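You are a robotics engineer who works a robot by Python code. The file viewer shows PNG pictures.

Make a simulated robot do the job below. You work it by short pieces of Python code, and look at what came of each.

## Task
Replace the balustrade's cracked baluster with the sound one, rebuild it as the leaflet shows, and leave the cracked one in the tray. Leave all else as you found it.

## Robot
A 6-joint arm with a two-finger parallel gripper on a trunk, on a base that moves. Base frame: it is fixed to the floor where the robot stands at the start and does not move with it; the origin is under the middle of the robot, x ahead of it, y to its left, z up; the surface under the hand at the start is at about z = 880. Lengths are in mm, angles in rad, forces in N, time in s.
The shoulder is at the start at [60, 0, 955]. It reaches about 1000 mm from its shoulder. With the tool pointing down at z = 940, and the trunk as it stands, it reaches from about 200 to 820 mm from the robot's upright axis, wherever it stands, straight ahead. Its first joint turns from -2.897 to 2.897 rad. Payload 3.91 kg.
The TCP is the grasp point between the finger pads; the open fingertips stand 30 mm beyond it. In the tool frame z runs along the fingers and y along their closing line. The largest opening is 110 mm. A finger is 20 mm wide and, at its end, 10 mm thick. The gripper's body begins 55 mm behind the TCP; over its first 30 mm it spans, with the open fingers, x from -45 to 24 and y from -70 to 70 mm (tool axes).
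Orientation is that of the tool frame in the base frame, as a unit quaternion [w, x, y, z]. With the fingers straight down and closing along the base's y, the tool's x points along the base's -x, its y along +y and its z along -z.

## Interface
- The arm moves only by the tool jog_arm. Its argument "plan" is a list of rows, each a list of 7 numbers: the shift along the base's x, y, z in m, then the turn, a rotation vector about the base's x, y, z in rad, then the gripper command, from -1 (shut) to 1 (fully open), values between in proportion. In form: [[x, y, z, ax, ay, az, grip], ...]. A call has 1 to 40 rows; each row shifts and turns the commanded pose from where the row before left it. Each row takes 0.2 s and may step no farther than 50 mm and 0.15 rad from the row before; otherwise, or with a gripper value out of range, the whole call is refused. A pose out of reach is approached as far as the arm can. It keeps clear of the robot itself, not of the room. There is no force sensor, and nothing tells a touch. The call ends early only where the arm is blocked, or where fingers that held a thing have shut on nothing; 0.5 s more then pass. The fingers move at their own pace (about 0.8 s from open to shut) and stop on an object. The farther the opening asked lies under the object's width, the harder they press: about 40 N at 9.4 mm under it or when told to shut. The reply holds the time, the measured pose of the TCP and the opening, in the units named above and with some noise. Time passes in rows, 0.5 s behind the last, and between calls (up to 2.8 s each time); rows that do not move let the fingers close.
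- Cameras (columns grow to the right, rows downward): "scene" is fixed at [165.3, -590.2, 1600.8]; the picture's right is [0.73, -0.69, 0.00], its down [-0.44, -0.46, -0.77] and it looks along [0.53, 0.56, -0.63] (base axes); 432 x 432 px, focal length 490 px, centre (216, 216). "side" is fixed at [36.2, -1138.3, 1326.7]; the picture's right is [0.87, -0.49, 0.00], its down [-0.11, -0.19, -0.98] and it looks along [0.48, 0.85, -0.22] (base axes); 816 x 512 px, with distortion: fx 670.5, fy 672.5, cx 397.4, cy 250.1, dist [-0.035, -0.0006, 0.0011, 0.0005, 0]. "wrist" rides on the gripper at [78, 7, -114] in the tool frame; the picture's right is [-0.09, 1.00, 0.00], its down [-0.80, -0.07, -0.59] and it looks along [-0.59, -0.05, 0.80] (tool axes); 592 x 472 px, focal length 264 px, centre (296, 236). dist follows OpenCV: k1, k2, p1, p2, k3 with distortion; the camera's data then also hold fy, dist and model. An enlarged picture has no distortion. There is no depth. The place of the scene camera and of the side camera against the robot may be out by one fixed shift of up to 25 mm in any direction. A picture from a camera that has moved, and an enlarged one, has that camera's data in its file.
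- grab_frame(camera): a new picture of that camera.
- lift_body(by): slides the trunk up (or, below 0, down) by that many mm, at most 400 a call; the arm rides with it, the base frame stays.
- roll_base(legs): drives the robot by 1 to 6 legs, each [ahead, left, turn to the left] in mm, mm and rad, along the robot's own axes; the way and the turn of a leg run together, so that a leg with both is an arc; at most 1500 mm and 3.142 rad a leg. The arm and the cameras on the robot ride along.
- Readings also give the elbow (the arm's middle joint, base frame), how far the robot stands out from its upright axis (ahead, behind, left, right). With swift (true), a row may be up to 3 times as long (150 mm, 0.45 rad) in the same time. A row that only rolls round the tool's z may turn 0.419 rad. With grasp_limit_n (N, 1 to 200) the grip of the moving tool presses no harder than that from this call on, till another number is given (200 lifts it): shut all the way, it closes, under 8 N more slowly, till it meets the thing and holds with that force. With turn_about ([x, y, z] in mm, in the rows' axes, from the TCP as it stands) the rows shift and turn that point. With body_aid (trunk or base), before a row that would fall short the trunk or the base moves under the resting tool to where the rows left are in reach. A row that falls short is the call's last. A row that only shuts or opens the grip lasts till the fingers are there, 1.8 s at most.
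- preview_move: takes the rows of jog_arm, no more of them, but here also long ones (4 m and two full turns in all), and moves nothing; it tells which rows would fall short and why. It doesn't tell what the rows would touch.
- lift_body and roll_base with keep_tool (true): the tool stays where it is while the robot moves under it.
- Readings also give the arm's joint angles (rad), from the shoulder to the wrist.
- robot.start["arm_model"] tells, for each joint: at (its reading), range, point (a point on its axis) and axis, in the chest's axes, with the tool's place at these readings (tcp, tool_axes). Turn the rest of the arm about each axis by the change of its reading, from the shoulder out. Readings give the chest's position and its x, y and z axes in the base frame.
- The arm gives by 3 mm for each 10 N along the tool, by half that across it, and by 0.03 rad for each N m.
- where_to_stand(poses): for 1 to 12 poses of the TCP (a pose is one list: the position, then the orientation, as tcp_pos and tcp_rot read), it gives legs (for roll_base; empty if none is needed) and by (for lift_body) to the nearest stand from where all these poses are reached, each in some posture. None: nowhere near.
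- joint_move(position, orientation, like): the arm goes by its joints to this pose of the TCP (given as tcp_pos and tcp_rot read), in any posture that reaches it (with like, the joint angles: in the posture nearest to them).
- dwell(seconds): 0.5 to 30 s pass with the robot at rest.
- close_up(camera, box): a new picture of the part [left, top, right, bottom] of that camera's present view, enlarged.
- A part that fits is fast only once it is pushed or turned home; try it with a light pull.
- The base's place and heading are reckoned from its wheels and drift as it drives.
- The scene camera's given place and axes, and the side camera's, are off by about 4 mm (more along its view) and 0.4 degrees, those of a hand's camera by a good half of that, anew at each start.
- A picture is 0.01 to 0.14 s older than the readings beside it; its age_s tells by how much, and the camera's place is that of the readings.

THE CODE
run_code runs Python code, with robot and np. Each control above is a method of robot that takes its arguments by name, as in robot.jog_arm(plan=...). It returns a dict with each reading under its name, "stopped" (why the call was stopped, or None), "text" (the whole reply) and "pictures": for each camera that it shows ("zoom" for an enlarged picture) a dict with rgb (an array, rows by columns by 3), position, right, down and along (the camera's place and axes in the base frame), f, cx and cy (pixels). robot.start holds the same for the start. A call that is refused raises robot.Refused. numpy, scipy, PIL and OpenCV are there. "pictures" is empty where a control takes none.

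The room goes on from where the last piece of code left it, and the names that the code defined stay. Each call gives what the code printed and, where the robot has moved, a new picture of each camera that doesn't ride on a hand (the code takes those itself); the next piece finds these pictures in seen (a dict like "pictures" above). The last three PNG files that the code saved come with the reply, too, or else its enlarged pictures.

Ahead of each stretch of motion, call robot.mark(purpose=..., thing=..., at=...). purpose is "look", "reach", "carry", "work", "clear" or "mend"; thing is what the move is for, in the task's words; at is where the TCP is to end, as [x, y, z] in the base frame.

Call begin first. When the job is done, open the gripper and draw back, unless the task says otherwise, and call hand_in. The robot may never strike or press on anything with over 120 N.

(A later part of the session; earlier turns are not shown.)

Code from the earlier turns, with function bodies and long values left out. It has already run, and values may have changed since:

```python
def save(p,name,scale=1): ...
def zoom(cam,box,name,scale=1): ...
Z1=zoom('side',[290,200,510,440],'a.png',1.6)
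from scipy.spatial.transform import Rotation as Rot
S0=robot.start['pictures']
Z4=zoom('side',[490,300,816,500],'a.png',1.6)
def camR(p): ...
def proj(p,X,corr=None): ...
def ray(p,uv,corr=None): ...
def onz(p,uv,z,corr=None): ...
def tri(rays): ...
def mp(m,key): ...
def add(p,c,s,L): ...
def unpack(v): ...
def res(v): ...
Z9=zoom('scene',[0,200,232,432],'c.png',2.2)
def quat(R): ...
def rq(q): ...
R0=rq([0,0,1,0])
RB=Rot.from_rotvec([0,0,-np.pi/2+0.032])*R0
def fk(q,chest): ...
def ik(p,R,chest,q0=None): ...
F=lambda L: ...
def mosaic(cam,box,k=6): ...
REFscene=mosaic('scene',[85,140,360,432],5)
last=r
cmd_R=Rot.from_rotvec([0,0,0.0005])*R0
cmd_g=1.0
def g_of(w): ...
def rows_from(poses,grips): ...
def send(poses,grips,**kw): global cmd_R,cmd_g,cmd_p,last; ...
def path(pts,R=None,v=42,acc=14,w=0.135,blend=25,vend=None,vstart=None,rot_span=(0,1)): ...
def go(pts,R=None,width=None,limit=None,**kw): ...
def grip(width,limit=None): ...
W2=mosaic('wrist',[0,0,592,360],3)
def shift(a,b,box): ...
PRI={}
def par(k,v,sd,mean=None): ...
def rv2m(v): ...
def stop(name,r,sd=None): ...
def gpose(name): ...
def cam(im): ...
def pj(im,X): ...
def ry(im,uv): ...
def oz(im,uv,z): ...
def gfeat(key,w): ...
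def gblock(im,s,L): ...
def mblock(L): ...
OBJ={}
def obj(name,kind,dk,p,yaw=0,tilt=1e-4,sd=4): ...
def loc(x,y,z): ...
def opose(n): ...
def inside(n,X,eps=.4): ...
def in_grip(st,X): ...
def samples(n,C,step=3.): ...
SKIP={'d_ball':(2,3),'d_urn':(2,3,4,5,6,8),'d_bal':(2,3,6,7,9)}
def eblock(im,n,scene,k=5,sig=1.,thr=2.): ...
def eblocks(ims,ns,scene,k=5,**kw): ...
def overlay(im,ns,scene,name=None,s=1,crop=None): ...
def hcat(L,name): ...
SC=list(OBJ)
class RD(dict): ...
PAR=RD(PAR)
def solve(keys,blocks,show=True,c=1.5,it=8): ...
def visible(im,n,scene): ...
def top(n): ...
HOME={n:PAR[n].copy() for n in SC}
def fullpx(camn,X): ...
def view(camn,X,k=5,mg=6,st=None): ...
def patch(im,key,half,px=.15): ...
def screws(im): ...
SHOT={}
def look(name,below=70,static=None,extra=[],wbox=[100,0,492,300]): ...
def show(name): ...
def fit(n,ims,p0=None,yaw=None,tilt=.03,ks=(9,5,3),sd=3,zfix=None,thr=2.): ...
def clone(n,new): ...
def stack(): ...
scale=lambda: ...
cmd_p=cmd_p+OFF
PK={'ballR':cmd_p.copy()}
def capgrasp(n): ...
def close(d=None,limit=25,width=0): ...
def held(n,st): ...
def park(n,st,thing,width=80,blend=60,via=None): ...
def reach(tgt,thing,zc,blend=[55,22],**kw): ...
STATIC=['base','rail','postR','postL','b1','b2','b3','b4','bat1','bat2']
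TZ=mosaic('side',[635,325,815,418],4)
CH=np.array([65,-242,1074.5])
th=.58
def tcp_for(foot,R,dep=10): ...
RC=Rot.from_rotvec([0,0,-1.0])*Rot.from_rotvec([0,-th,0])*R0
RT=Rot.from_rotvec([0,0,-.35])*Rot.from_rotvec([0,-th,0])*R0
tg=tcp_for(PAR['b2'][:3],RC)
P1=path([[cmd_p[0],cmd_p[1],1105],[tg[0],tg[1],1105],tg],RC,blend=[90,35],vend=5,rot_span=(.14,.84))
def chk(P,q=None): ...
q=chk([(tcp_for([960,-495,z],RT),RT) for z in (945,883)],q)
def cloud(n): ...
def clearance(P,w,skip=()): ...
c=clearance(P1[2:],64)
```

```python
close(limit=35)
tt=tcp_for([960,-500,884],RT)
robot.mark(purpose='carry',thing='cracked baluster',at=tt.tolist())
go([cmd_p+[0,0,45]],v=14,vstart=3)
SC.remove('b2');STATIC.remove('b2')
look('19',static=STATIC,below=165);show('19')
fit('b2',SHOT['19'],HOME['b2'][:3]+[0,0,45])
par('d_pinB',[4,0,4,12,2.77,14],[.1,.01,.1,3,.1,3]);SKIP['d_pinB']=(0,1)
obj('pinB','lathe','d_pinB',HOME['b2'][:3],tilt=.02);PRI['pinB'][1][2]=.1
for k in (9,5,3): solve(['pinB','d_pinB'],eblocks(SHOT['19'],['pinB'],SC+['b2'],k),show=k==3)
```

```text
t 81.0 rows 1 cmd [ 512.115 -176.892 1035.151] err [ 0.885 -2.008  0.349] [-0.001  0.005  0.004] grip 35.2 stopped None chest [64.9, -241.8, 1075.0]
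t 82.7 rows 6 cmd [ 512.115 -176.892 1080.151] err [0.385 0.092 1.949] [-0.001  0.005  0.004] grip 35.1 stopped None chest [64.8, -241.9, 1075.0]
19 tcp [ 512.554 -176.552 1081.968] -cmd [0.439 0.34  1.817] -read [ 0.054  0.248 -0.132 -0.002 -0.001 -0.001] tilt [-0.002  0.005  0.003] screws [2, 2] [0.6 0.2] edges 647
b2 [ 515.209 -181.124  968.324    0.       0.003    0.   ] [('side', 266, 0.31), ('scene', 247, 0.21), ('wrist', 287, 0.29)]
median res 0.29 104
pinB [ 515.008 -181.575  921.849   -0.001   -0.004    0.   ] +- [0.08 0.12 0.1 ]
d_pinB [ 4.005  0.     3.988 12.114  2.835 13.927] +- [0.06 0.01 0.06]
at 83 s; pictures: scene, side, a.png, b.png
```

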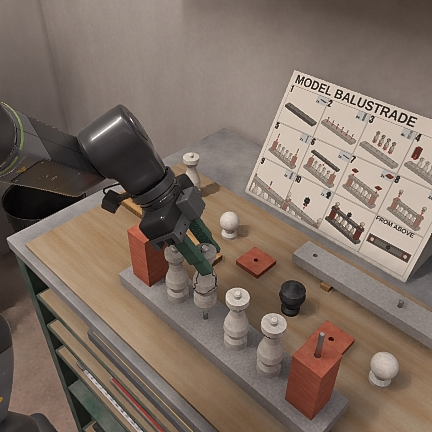

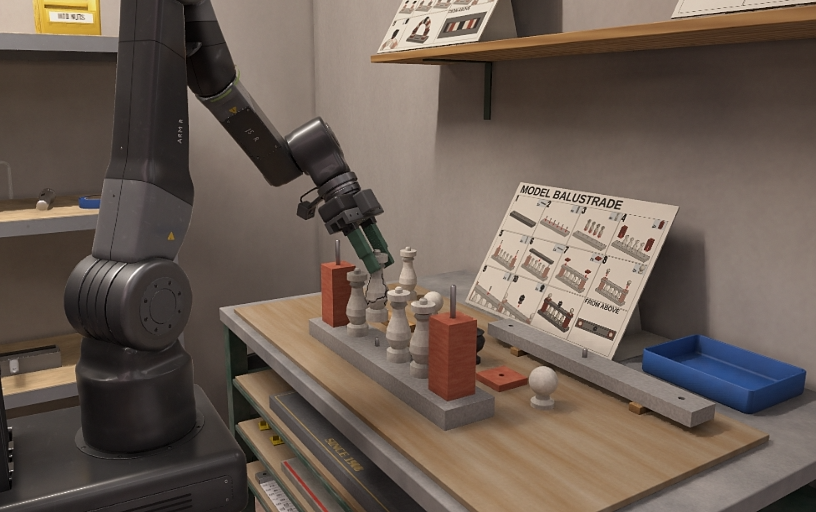

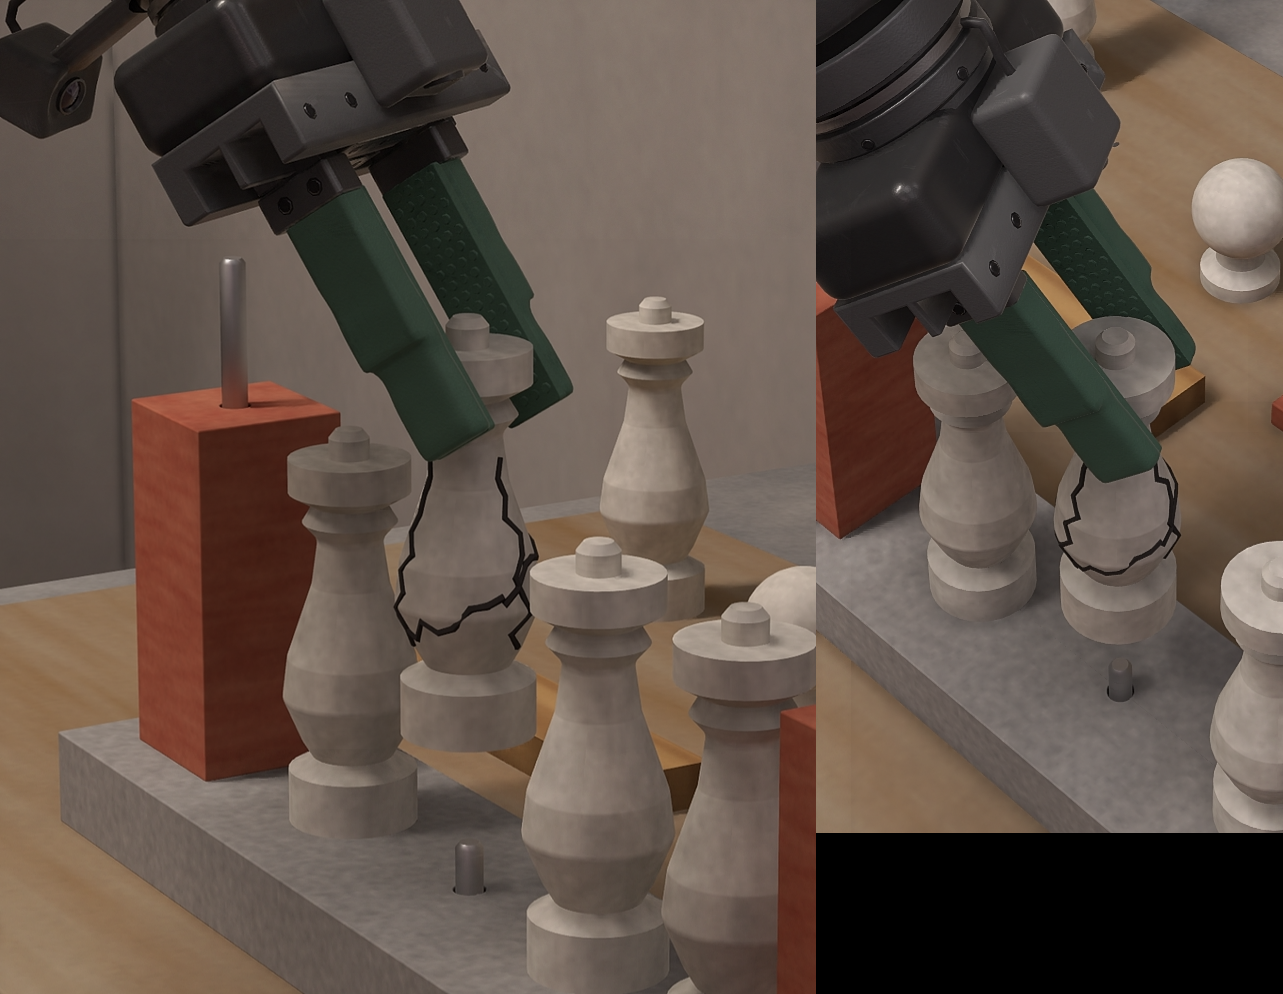

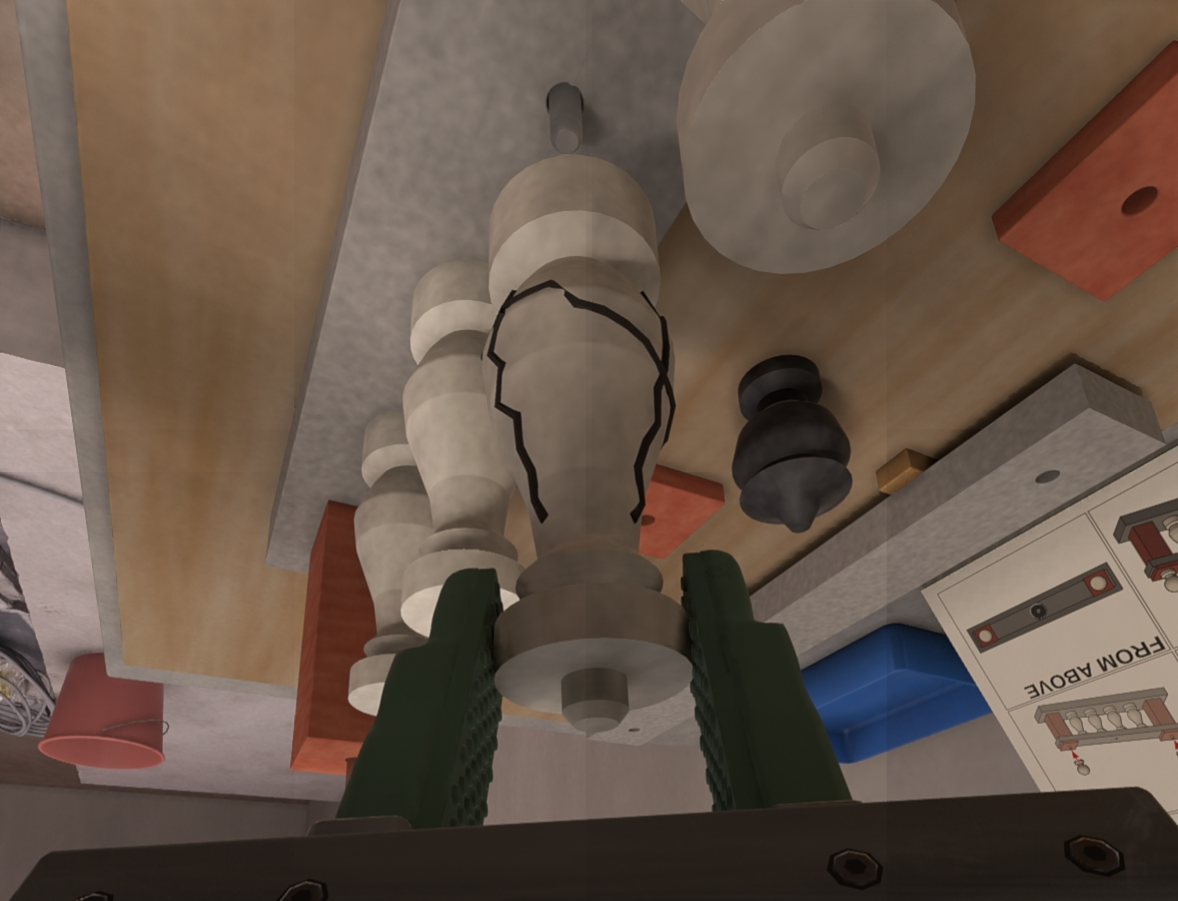

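```python
p,R=gpose('19');FT=(PAR['b2'][:3]-p)@R;print(FT)
tt=np.array([960,-500,886.])-RT.apply(FT)
P2=path([[590,-195,1118],[860,-440,1092],[tt[0],tt[1],1066],tt],RT,blend=[40,60,28],v=38,acc=10,vend=4,rot_span=(.12,.8))
c=clearance(P2,36)
X=np.concatenate([cloud(n) for n in SC]);dm=[]
for p,R in P2:
    f=p+R.apply(FT);dm.append(np.hypot(np.maximum(0,np.linalg.norm(X[:,:2]-f[:2],axis=1)-21),np.maximum(0,f[2]-X[:,2])).min())
print(np.round(dm),[ (p+R.apply(FT)).round() for p,R in P2[-9:]])
t=robot.preview_move(plan=rows_from(P2,[cmd_g]*len(P2)))['text'];print(t)
if c>15 and min(dm)>20 and 'every row' in t:
    send(P2,[cmd_g]*len(P2))
    look('20',static=[],below=125);show('20')
    fit('b2',SHOT['20'],[960,-500,886])
```

```text
[57.799  0.327 97.99 ]
{}
[ 29.  28.  34.  48.  46.  37.  35.  50.  65.  63.  60.  57.  57.  67.  84. 104. 122. 128. 126. 124. 124. 124. 124.] [array([ 898., -461.,  969.]), array([ 923., -477.,  963.]), array([ 944., -490.,  956.]), array([ 957., -498.,  940.]), array([ 960., -500.,  922.]), array([ 960., -500.,  907.]), array([ 960., -500.,  896.]), array([ 960., -500.,  889.]), array([ 960., -500.,  886.])]
every row is in reach
t 88.1 rows 23 cmd [ 954.859 -498.471  999.64 ] err [1.541 0.371 1.26 ] [-0.005  0.004  0.002] grip 35.1 stopped None chest [67.2, -243.4, 1074.7]
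20 tcp [ 956.4 -498.1 1000.9] -cmd [1.541 0.371 1.26 ] -read [0. 0. 0. 0. 0. 0.] tilt [-0.005  0.004  0.002] screws [] [] edges 0
b2 [ 960.081 -499.748  886.682   -0.001    0.002    0.   ] [('side', 222, 0.24), ('wrist', 220, 0.86)]
at 88 s; pictures: scene, side, a.png, b.png
```

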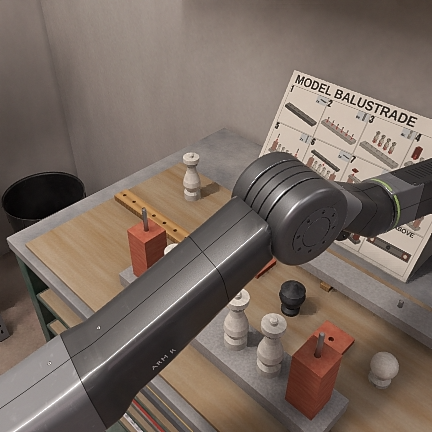

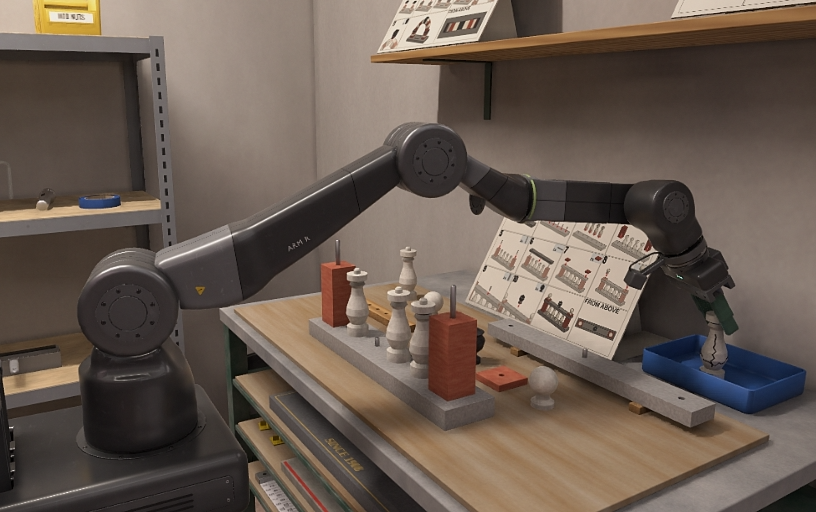

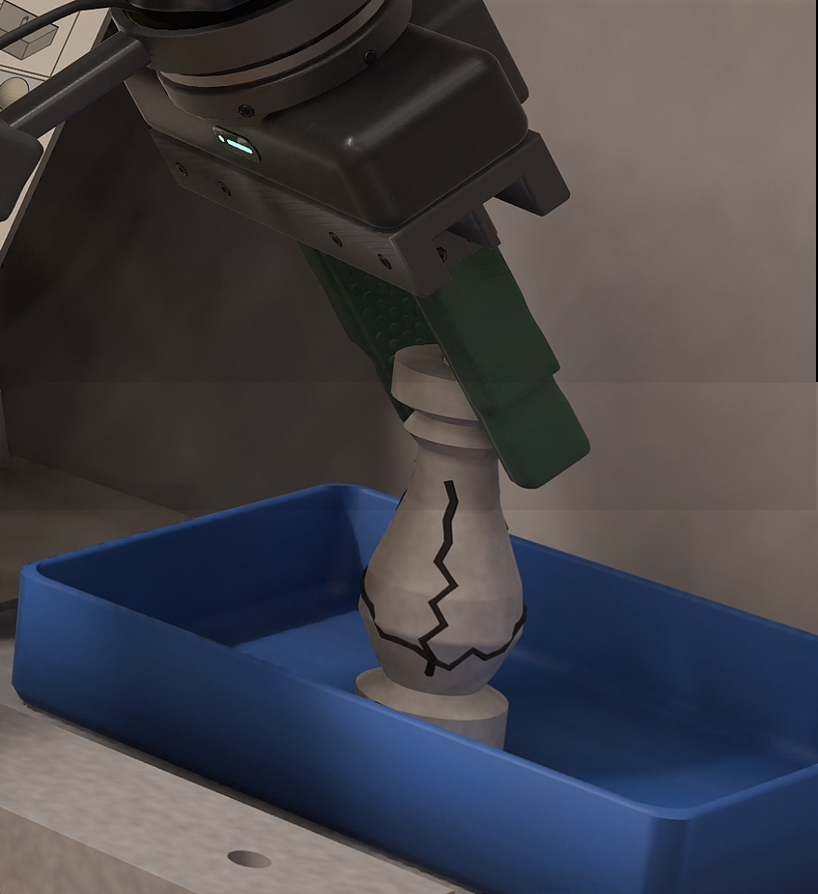

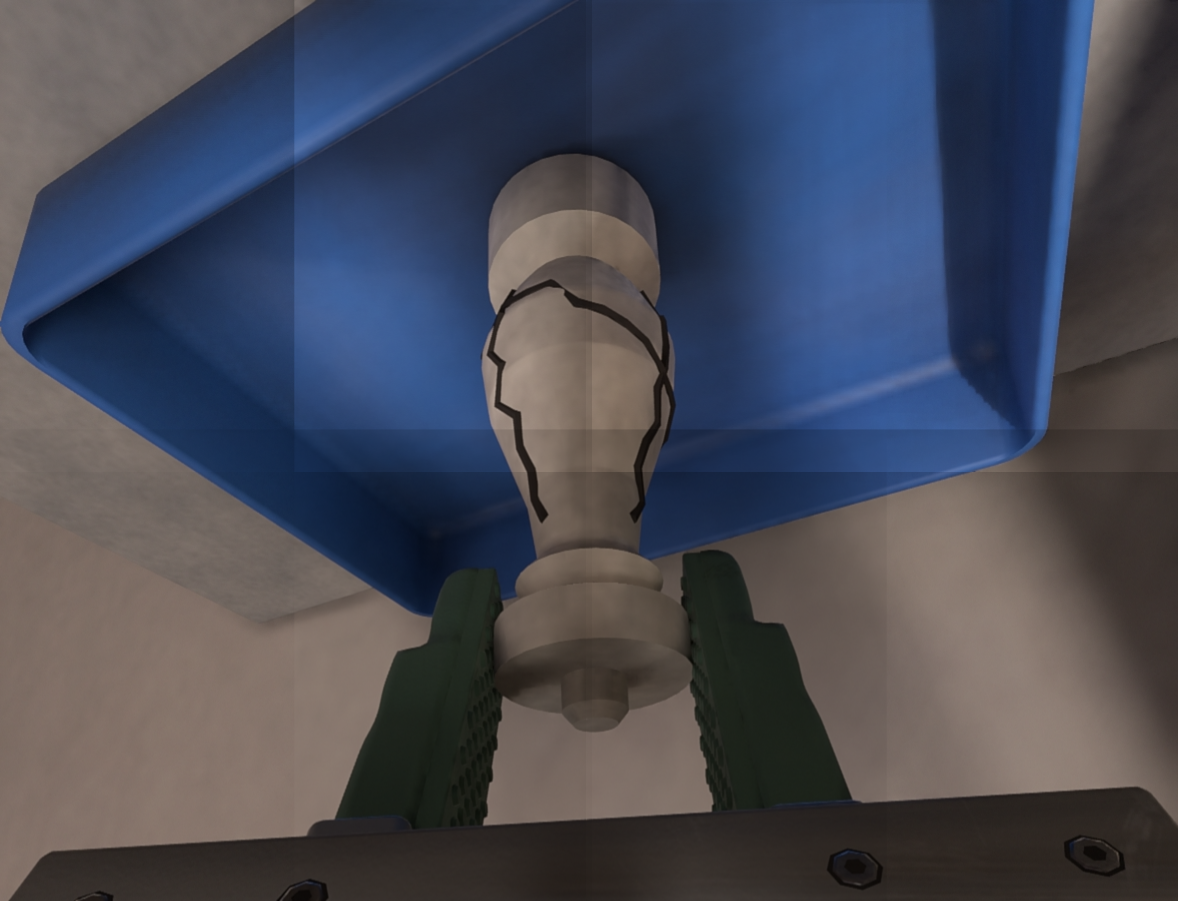

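```python
go([cmd_p-[0,0,4]],v=2.5)
look('21',static=[],below=125)
fit('b2',SHOT['21'],[960,-500,883.5]);
a=fit('b2',SHOT['20'][:1],[960,-499.7,886.7],sd=.5);b=fit('b2',SHOT['21'][:1],[960,-499.7,883.5],sd=.5);print(b-a)
show('21')
tg=tcp_for(PAR['spare'][:3],RB,dep=6);print(tg)
P3=path([cmd_p+[-45,15,66],[760,-380,1075],[735,-60,1068],[tg[0],tg[1],1062],tg],RB,blend=[40,100,100,22],vend=5,rot_span=(.1,.6))
clearance(P3,66);q=chk(P3)
LF=[tri([ry(REFscene,(803,263)),ry(dict(zoom('side',[430,260,566,345],'c.png'),cam='side'),(0,0))])] if 0 else None
print('leaflet top',tri([ry(dict(S0['scene'],cam='scene'),(293,69)),ry(dict(S0['side'],cam='side'),(520.6,182))]))
```

```text
t 88.7 rows 2 cmd [ 954.859 -498.471  995.64 ] err [ 0.541 -0.729  2.56 ] [-0.003  0.     0.003] grip 35.1 stopped None chest [66.8, -243.4, 1074.8]
21 tcp [ 955.4 -499.2  998.2] -cmd [ 0.541 -0.729  2.56 ] -read [0. 0. 0. 0. 0. 0.] tilt [-0.003  0.     0.003] screws [] [] edges 0
b2 [ 959.676 -500.789  885.084   -0.002   -0.002    0.   ] [('side', 214, 0.37), ('wrist', 302, 0.73)]
b2 [ 959.701 -499.878  886.738    0.001    0.002    0.   ] [('side', 224, 0.15)]
b2 [ 960.243 -500.179  884.605   -0.003    0.001    0.   ] [('side', 215, 0.17)]
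[ 0.542 -0.301 -2.132 -0.003 -0.001  0.   ]
[ 750.428  121.126 1002.716]
{('spare', 'finger'): (15.0, 21)}
[ 950. -497. 1003.] [ 0.21  1.26  0.    0.4  -0.1   0.9   0.18] 0.0
[ 938. -493. 1021.] [ 0.2   1.2   0.    0.48 -0.1   0.88  0.19] 0.0
[ 916. -484. 1047.] [ 0.2   1.11  0.    0.6  -0.11  0.86  0.2 ] 0.0
[ 884. -466. 1063.] [ 0.18  1.01  0.    0.75 -0.15  0.85  0.33] 0.0
[ 851. -443. 1067.] [ 0.15  0.93  0.    0.88 -0.19  0.87  0.5 ] 0.0
[ 819. -419. 1070.] [ 0.11  0.87  0.    0.99 -0.21  0.89  0.67] 0.0
[ 791. -390. 1072.] [ 0.07  0.81  0.    1.07 -0.22  0.94  0.84] 0.0
[ 770. -355. 1073.] [ 0.02  0.78  0.    1.12 -0.22  0.99  1.  ] 0.0
[ 758. -317. 1073.] [-0.04  0.76  0.    1.13 -0.2   1.06  1.16] 0.0
[ 752. -277. 1073.] [-0.1   0.77  0.    1.11 -0.16  1.14  1.32] 0.0
[ 749. -236. 1072.] [-0.15  0.78  0.    1.07 -0.12  1.21  1.47] 0.0
[ 746. -196. 1071.] [-0.2   0.8   0.    1.03 -0.07  1.28  1.61] 0.0
[ 743. -156. 1070.] [-0.25  0.82  0.    0.98 -0.01  1.34  1.76] 0.0
[ 740. -115. 1069.] [-0.31  0.83  0.    0.96  0.    1.35  1.85] 0.0
[ 739.  -74. 1068.] [-0.37  0.85  0.    0.92  0.    1.37  1.91] 0.0
[ 739.  -33. 1067.] [-0.43  0.88  0.    0.87  0.    1.39  1.97] 0.0
[ 741.    8. 1066.] [-0.48  0.92  0.    0.79  0.    1.42  2.02] 0.0
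[ 744.   45. 1065.] [-0.53  0.97  0.    0.71  0.    1.46  2.07] 0.0
[ 747.   78. 1063.] [-0.57  1.02  0.    0.62  0.    1.5   2.11] 0.0
[ 749.  105. 1062.] [-0.6   1.07  0.    0.53  0.    1.55  2.14] 0.0
[ 750.  120. 1047.] [-0.61  1.1   0.    0.5   0.    1.54  2.15] 0.0
[ 750.  121. 1029.] [-0.62  1.12  0.    0.52  0.    1.5   2.15] 0.0
[ 750.  121. 1015.] [-0.62  1.13  0.    0.54  0.    1.47  2.15] 0.0
[ 750.  121. 1007.] [-0.62  1.13  0.    0.55  0.    1.46  2.15] 0.0
[ 750.  121. 1003.] [-0.62  1.14  0.    0.56  0.    1.45  2.15] 0.0
leaflet top (array([1016.483,   69.007, 1143.799]), [0.758626480697355, 0.7586264806972589])
at 89 s; pictures: scene, side, a.png, b.png
```

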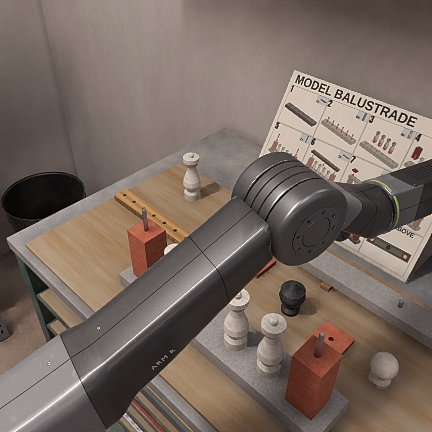

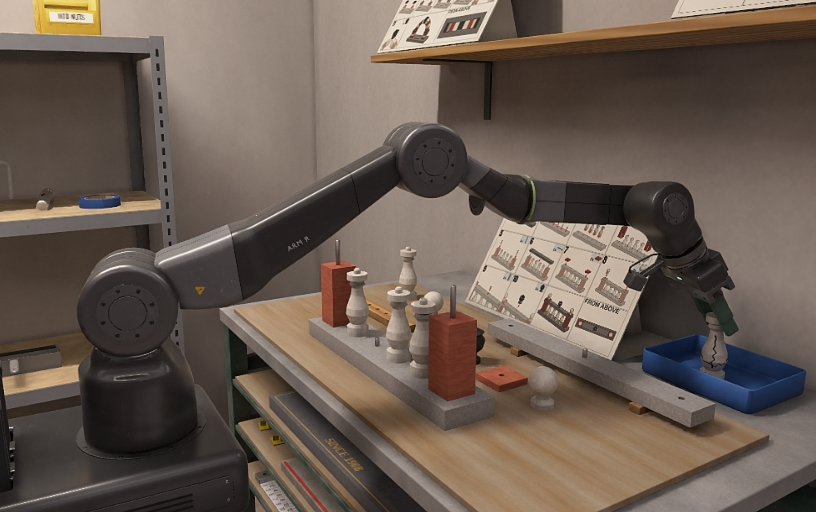

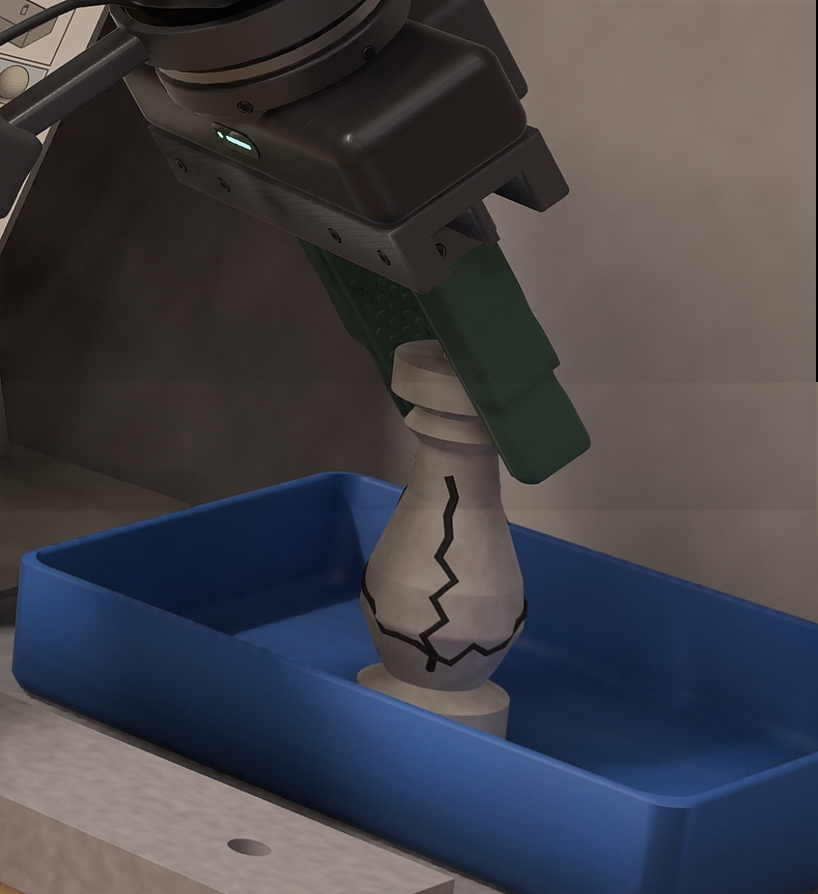

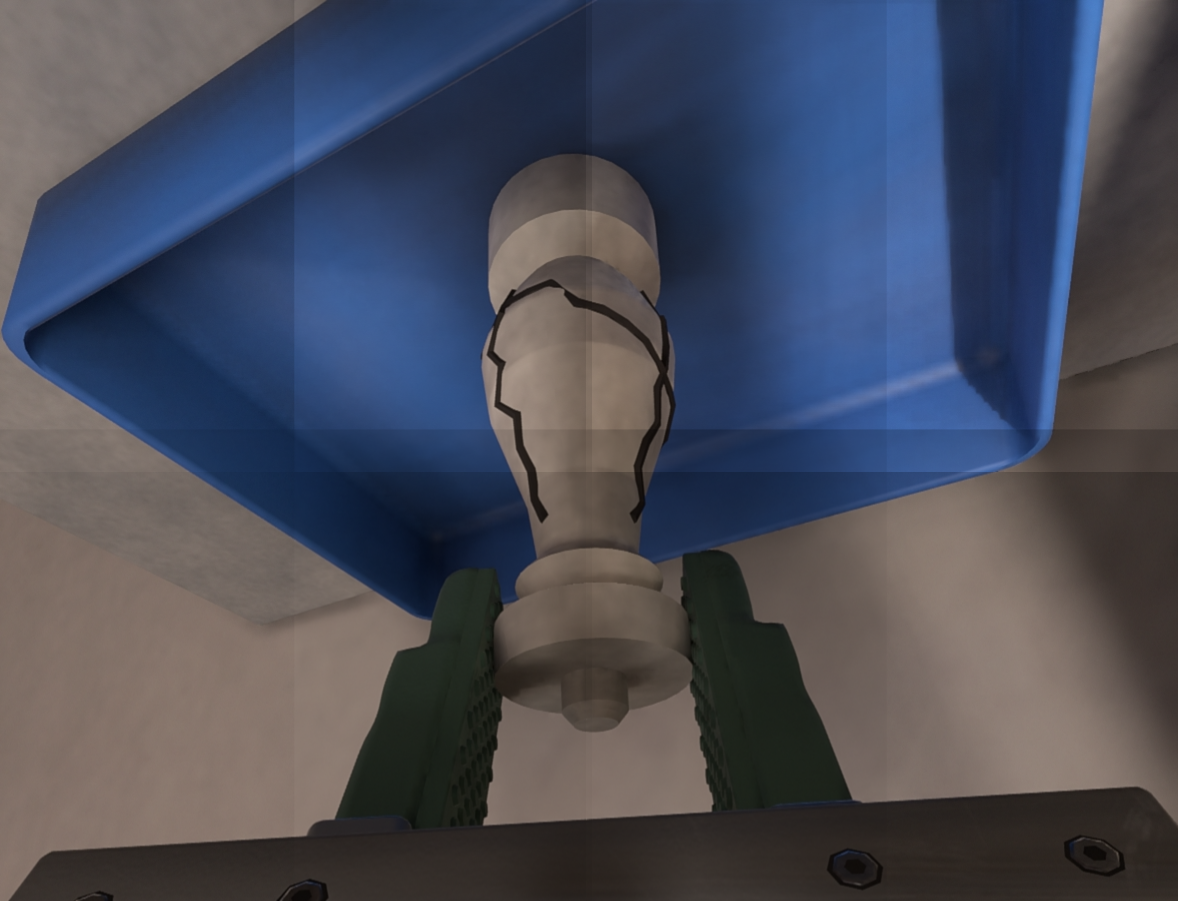

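```python
robot.mark(purpose='clear',thing='cracked baluster',at=(cmd_p+[-45,15,66]).tolist());grip(66)
robot.mark(purpose='reach',thing='sound baluster',at=tg.tolist())
send(P3,[cmd_g]*len(P3))
look('22',static=['spare'],below=120);show('22')
p,R=gpose('22');print('disc in tool',(PAR['spare'][:3]+[0,0,105]-p)@R, PAR['spare'])
```

```text
t 89.6 rows 1 cmd [ 954.859 -498.471  995.64 ] err [1.841 0.671 0.56 ] [-0.004  0.     0.005] grip 66.1 stopped None chest [67.0, -243.4, 1074.7]
t 95.5 rows 25 cmd [ 750.428  121.126 1002.716] err [ 0.072 -0.226  0.184] [-0.001 -0.004  0.002] grip 66.1 stopped None chest [66.0, -240.3, 1075.6]
22 tcp [ 750.769  121.208 1002.838] -cmd [0.341 0.082 0.123] -read [ 0.269  0.308 -0.062 -0.001  0.001 -0.   ] tilt [-0.002 -0.003  0.002] screws [3, 2] [0.2 0.4] edges 237
disc in tool [-0.056 -0.361  6.122] [750.428 121.126 891.716   0.      0.      0.   ]
at 96 s; pictures: scene, side, a.png, b.png
```

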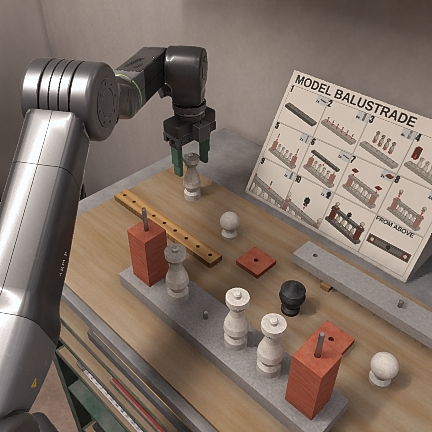

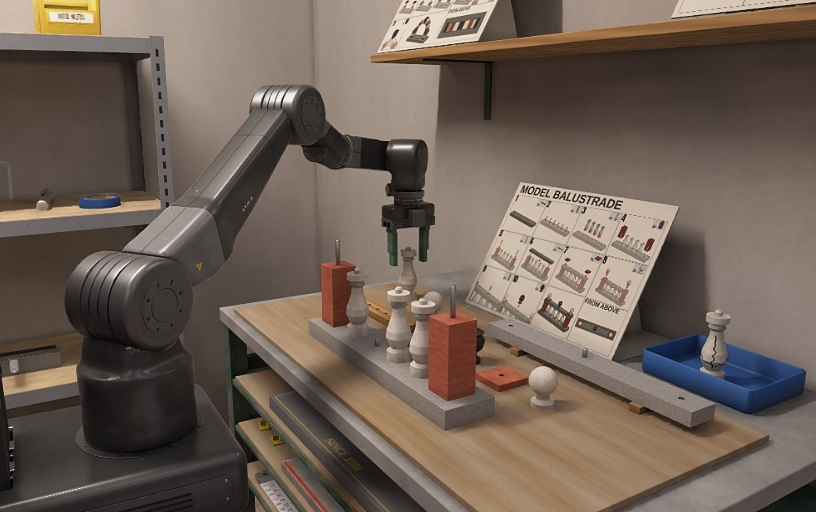

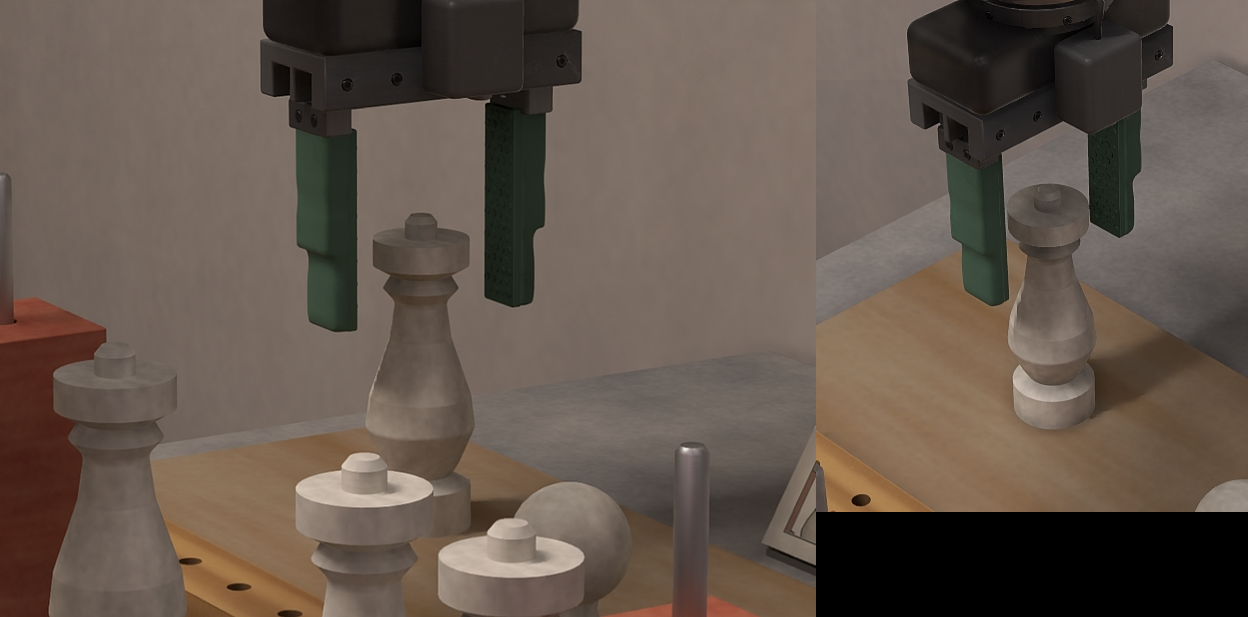

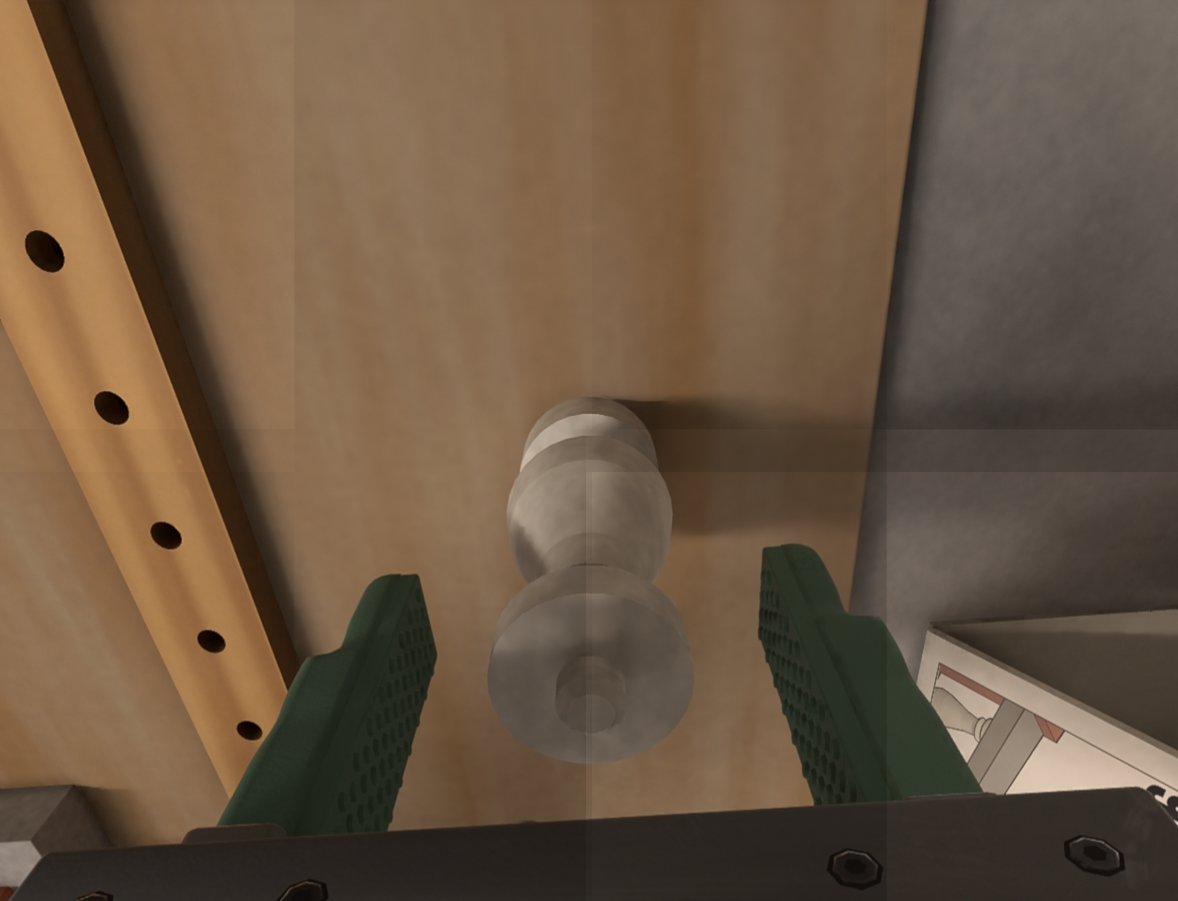

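```python
close(limit=35)
SC.remove('spare');SC.append('pinB')
B2=HOME['b2'][:3]
robot.mark(purpose='carry',thing='sound baluster',at=(B2+[0,0,111]).tolist())
P4=path([cmd_p+[0,0,82],[615,-178,1085],B2+[0,0,111+42],B2+[0,0,111+19.5]],blend=[50,60,15],v=38,acc=9,vstart=6,vend=4)
c=clearance(P4,36)
def carry_clear(P,FT,r=21):
    X=np.concatenate([cloud(n) for n in SC]);dm=[]
    for p,R in P:
        f=p+R.apply(FT);dm.append(np.hypot(np.maximum(0,np.linalg.norm(X[:,:2]-f[:2],axis=1)-r),np.maximum(0,f[2]-X[:,2])).min())
    print(np.round(dm));return dm
dm=carry_clear(P4,[0,0,111])
if c>15 and min(dm[:-4])>15:
    send(P4,[cmd_g]*len(P4))
    PAR['spare'][:3]=B2+[0,0,19.5];SC.append('spare')
    look('23',static=STATIC,below=140);show('23')
    fit('spare',SHOT['23'],B2+[0,0,19.5]);print(PAR['spare'][:3]-B2)
```

```text
t 97.2 rows 1 cmd [ 750.428  121.126 1002.716] err [-0.228 -0.626 -0.316] [-0.001 -0.004  0.002] grip 35.6 stopped None chest [65.8, -240.3, 1075.6]
{}
[117. 117. 117. 115. 105.  79.  50.  30.  25.  35.  58.  71.  68.  54.  48.  34.  30.  25.  16.   9.   6.]
t 102.4 rows 21 cmd [ 515.035 -181.579 1052.349] err [0.365 1.579 0.551] [-0.001 -0.001  0.002] grip 35.5 stopped None chest [64.7, -243.0, 1074.5]
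23 tcp [ 514.7   -181.236 1052.973] -cmd [-0.336  0.343  0.624] -read [-0.7   -1.236  0.073 -0.001  0.001  0.001] tilt [-0.003 -0.     0.003] screws [3, 2] [0.5 0.1] edges 188
spare [ 514.117 -181.274  942.441    0.002    0.006    0.   ] [('side', 291, 0.22), ('scene', 265, 0.16), ('wrist', 221, 0.26)]
[-0.919  0.305 20.593]
at 102 s; pictures: scene, side, a.png, b.png
```

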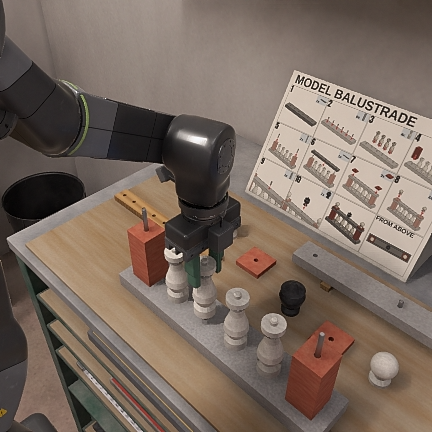

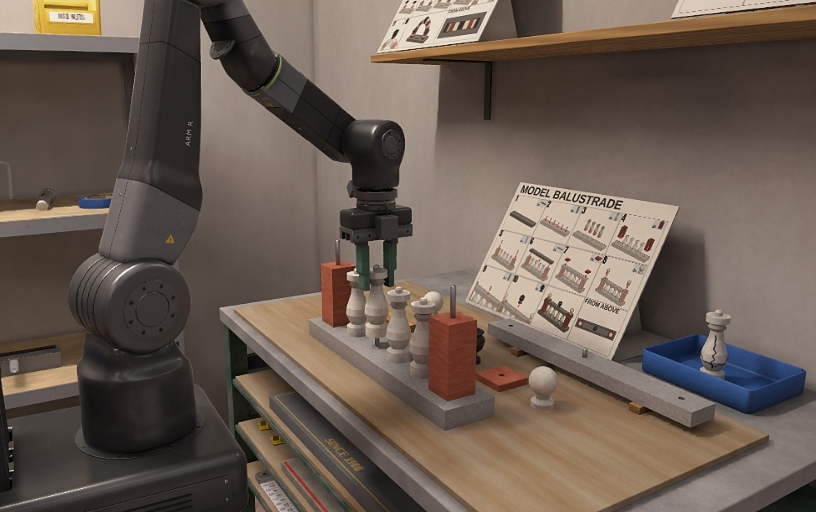

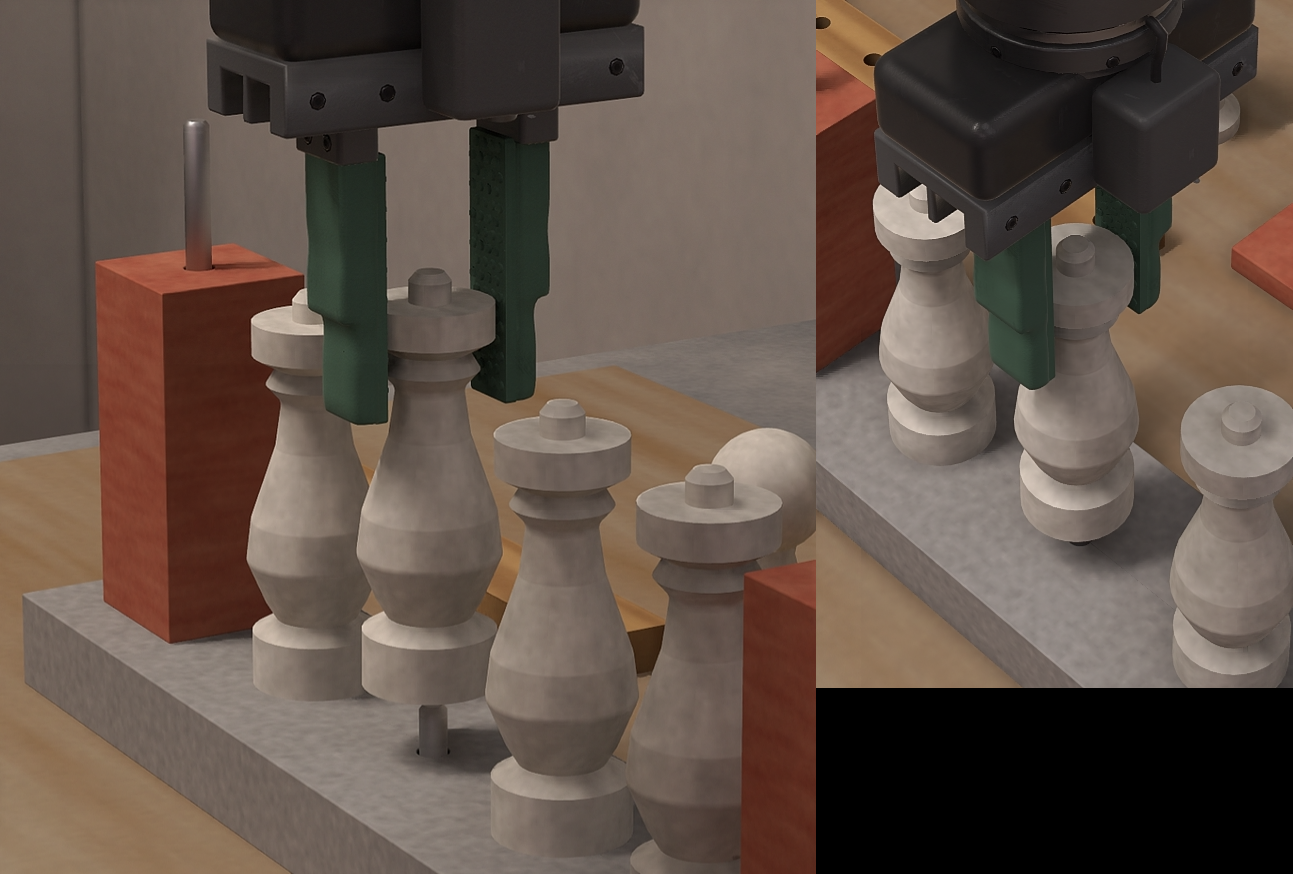

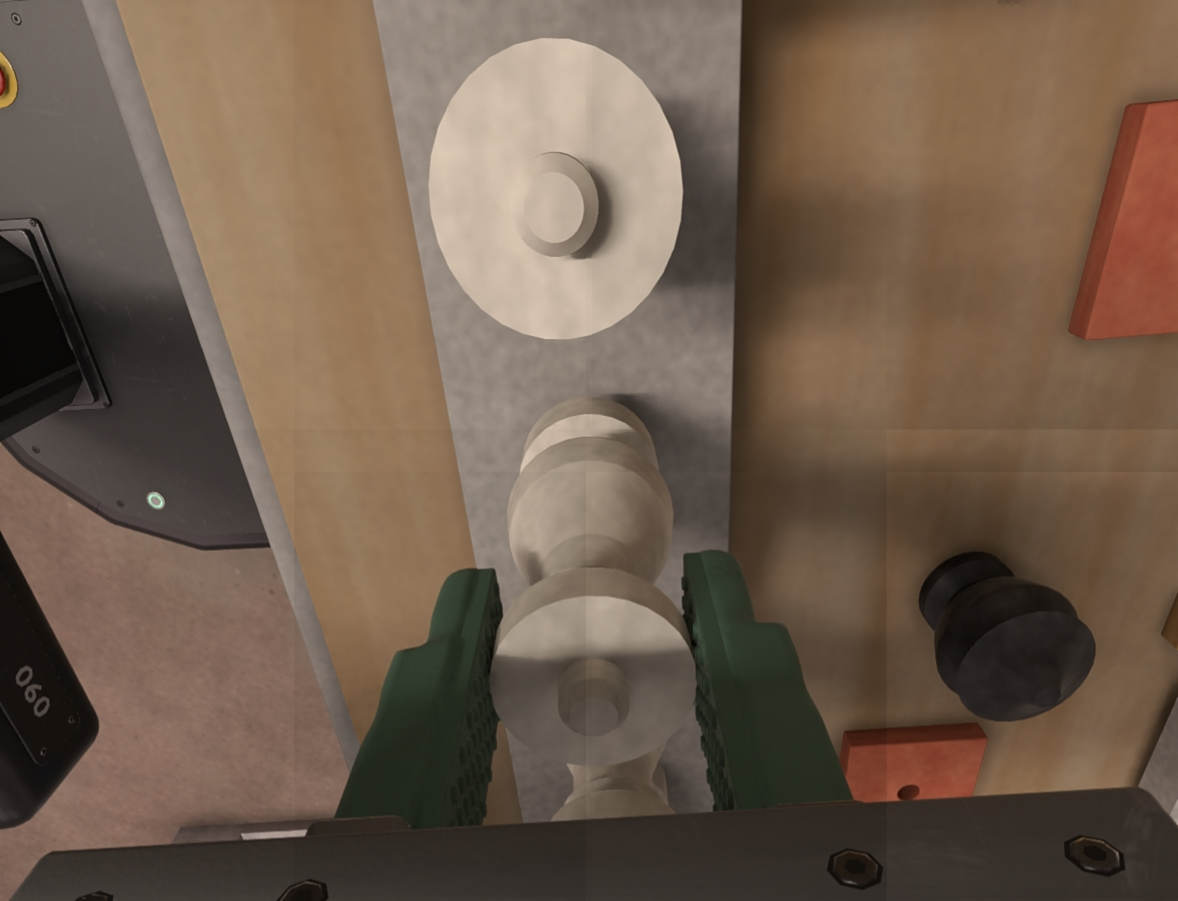

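```python
go([cmd_p+[.2,-.1,-3],cmd_p+[.2,-.1,-13]],Rot.from_rotvec([-.001,-.004,0])*cmd_R,v=5,blend=1,rot_span=(0,.3))
PAR['spare'][2]-=13
look('24',static=STATIC,below=130);show('24')
fit('spare',SHOT['24'],B2+[0,0,7.6]);print(PAR['spare'][:3]-B2)
```

```text
t 103.5 rows 3 cmd [ 515.235 -181.679 1039.349] err [0.265 0.579 0.651] [-0.     0.003  0.002] grip 35.5 stopped None chest [64.7, -243.0, 1074.5]
24 tcp [ 515.597 -181.191 1040.17 ] -cmd [0.362 0.489 0.821] -read [ 0.097 -0.091  0.17  -0.001  0.002  0.001] tilt [-0.001  0.004  0.003] screws [3, 2] [0.6 0.1] edges 149
spare [ 515.012 -181.209  929.627    0.002    0.006    0.   ] [('side', 282, 0.31), ('scene', 266, 0.19), ('wrist', 228, 0.35)]
[-0.024  0.37   7.778]
at 103 s; pictures: scene, side, a.png, b.png
```

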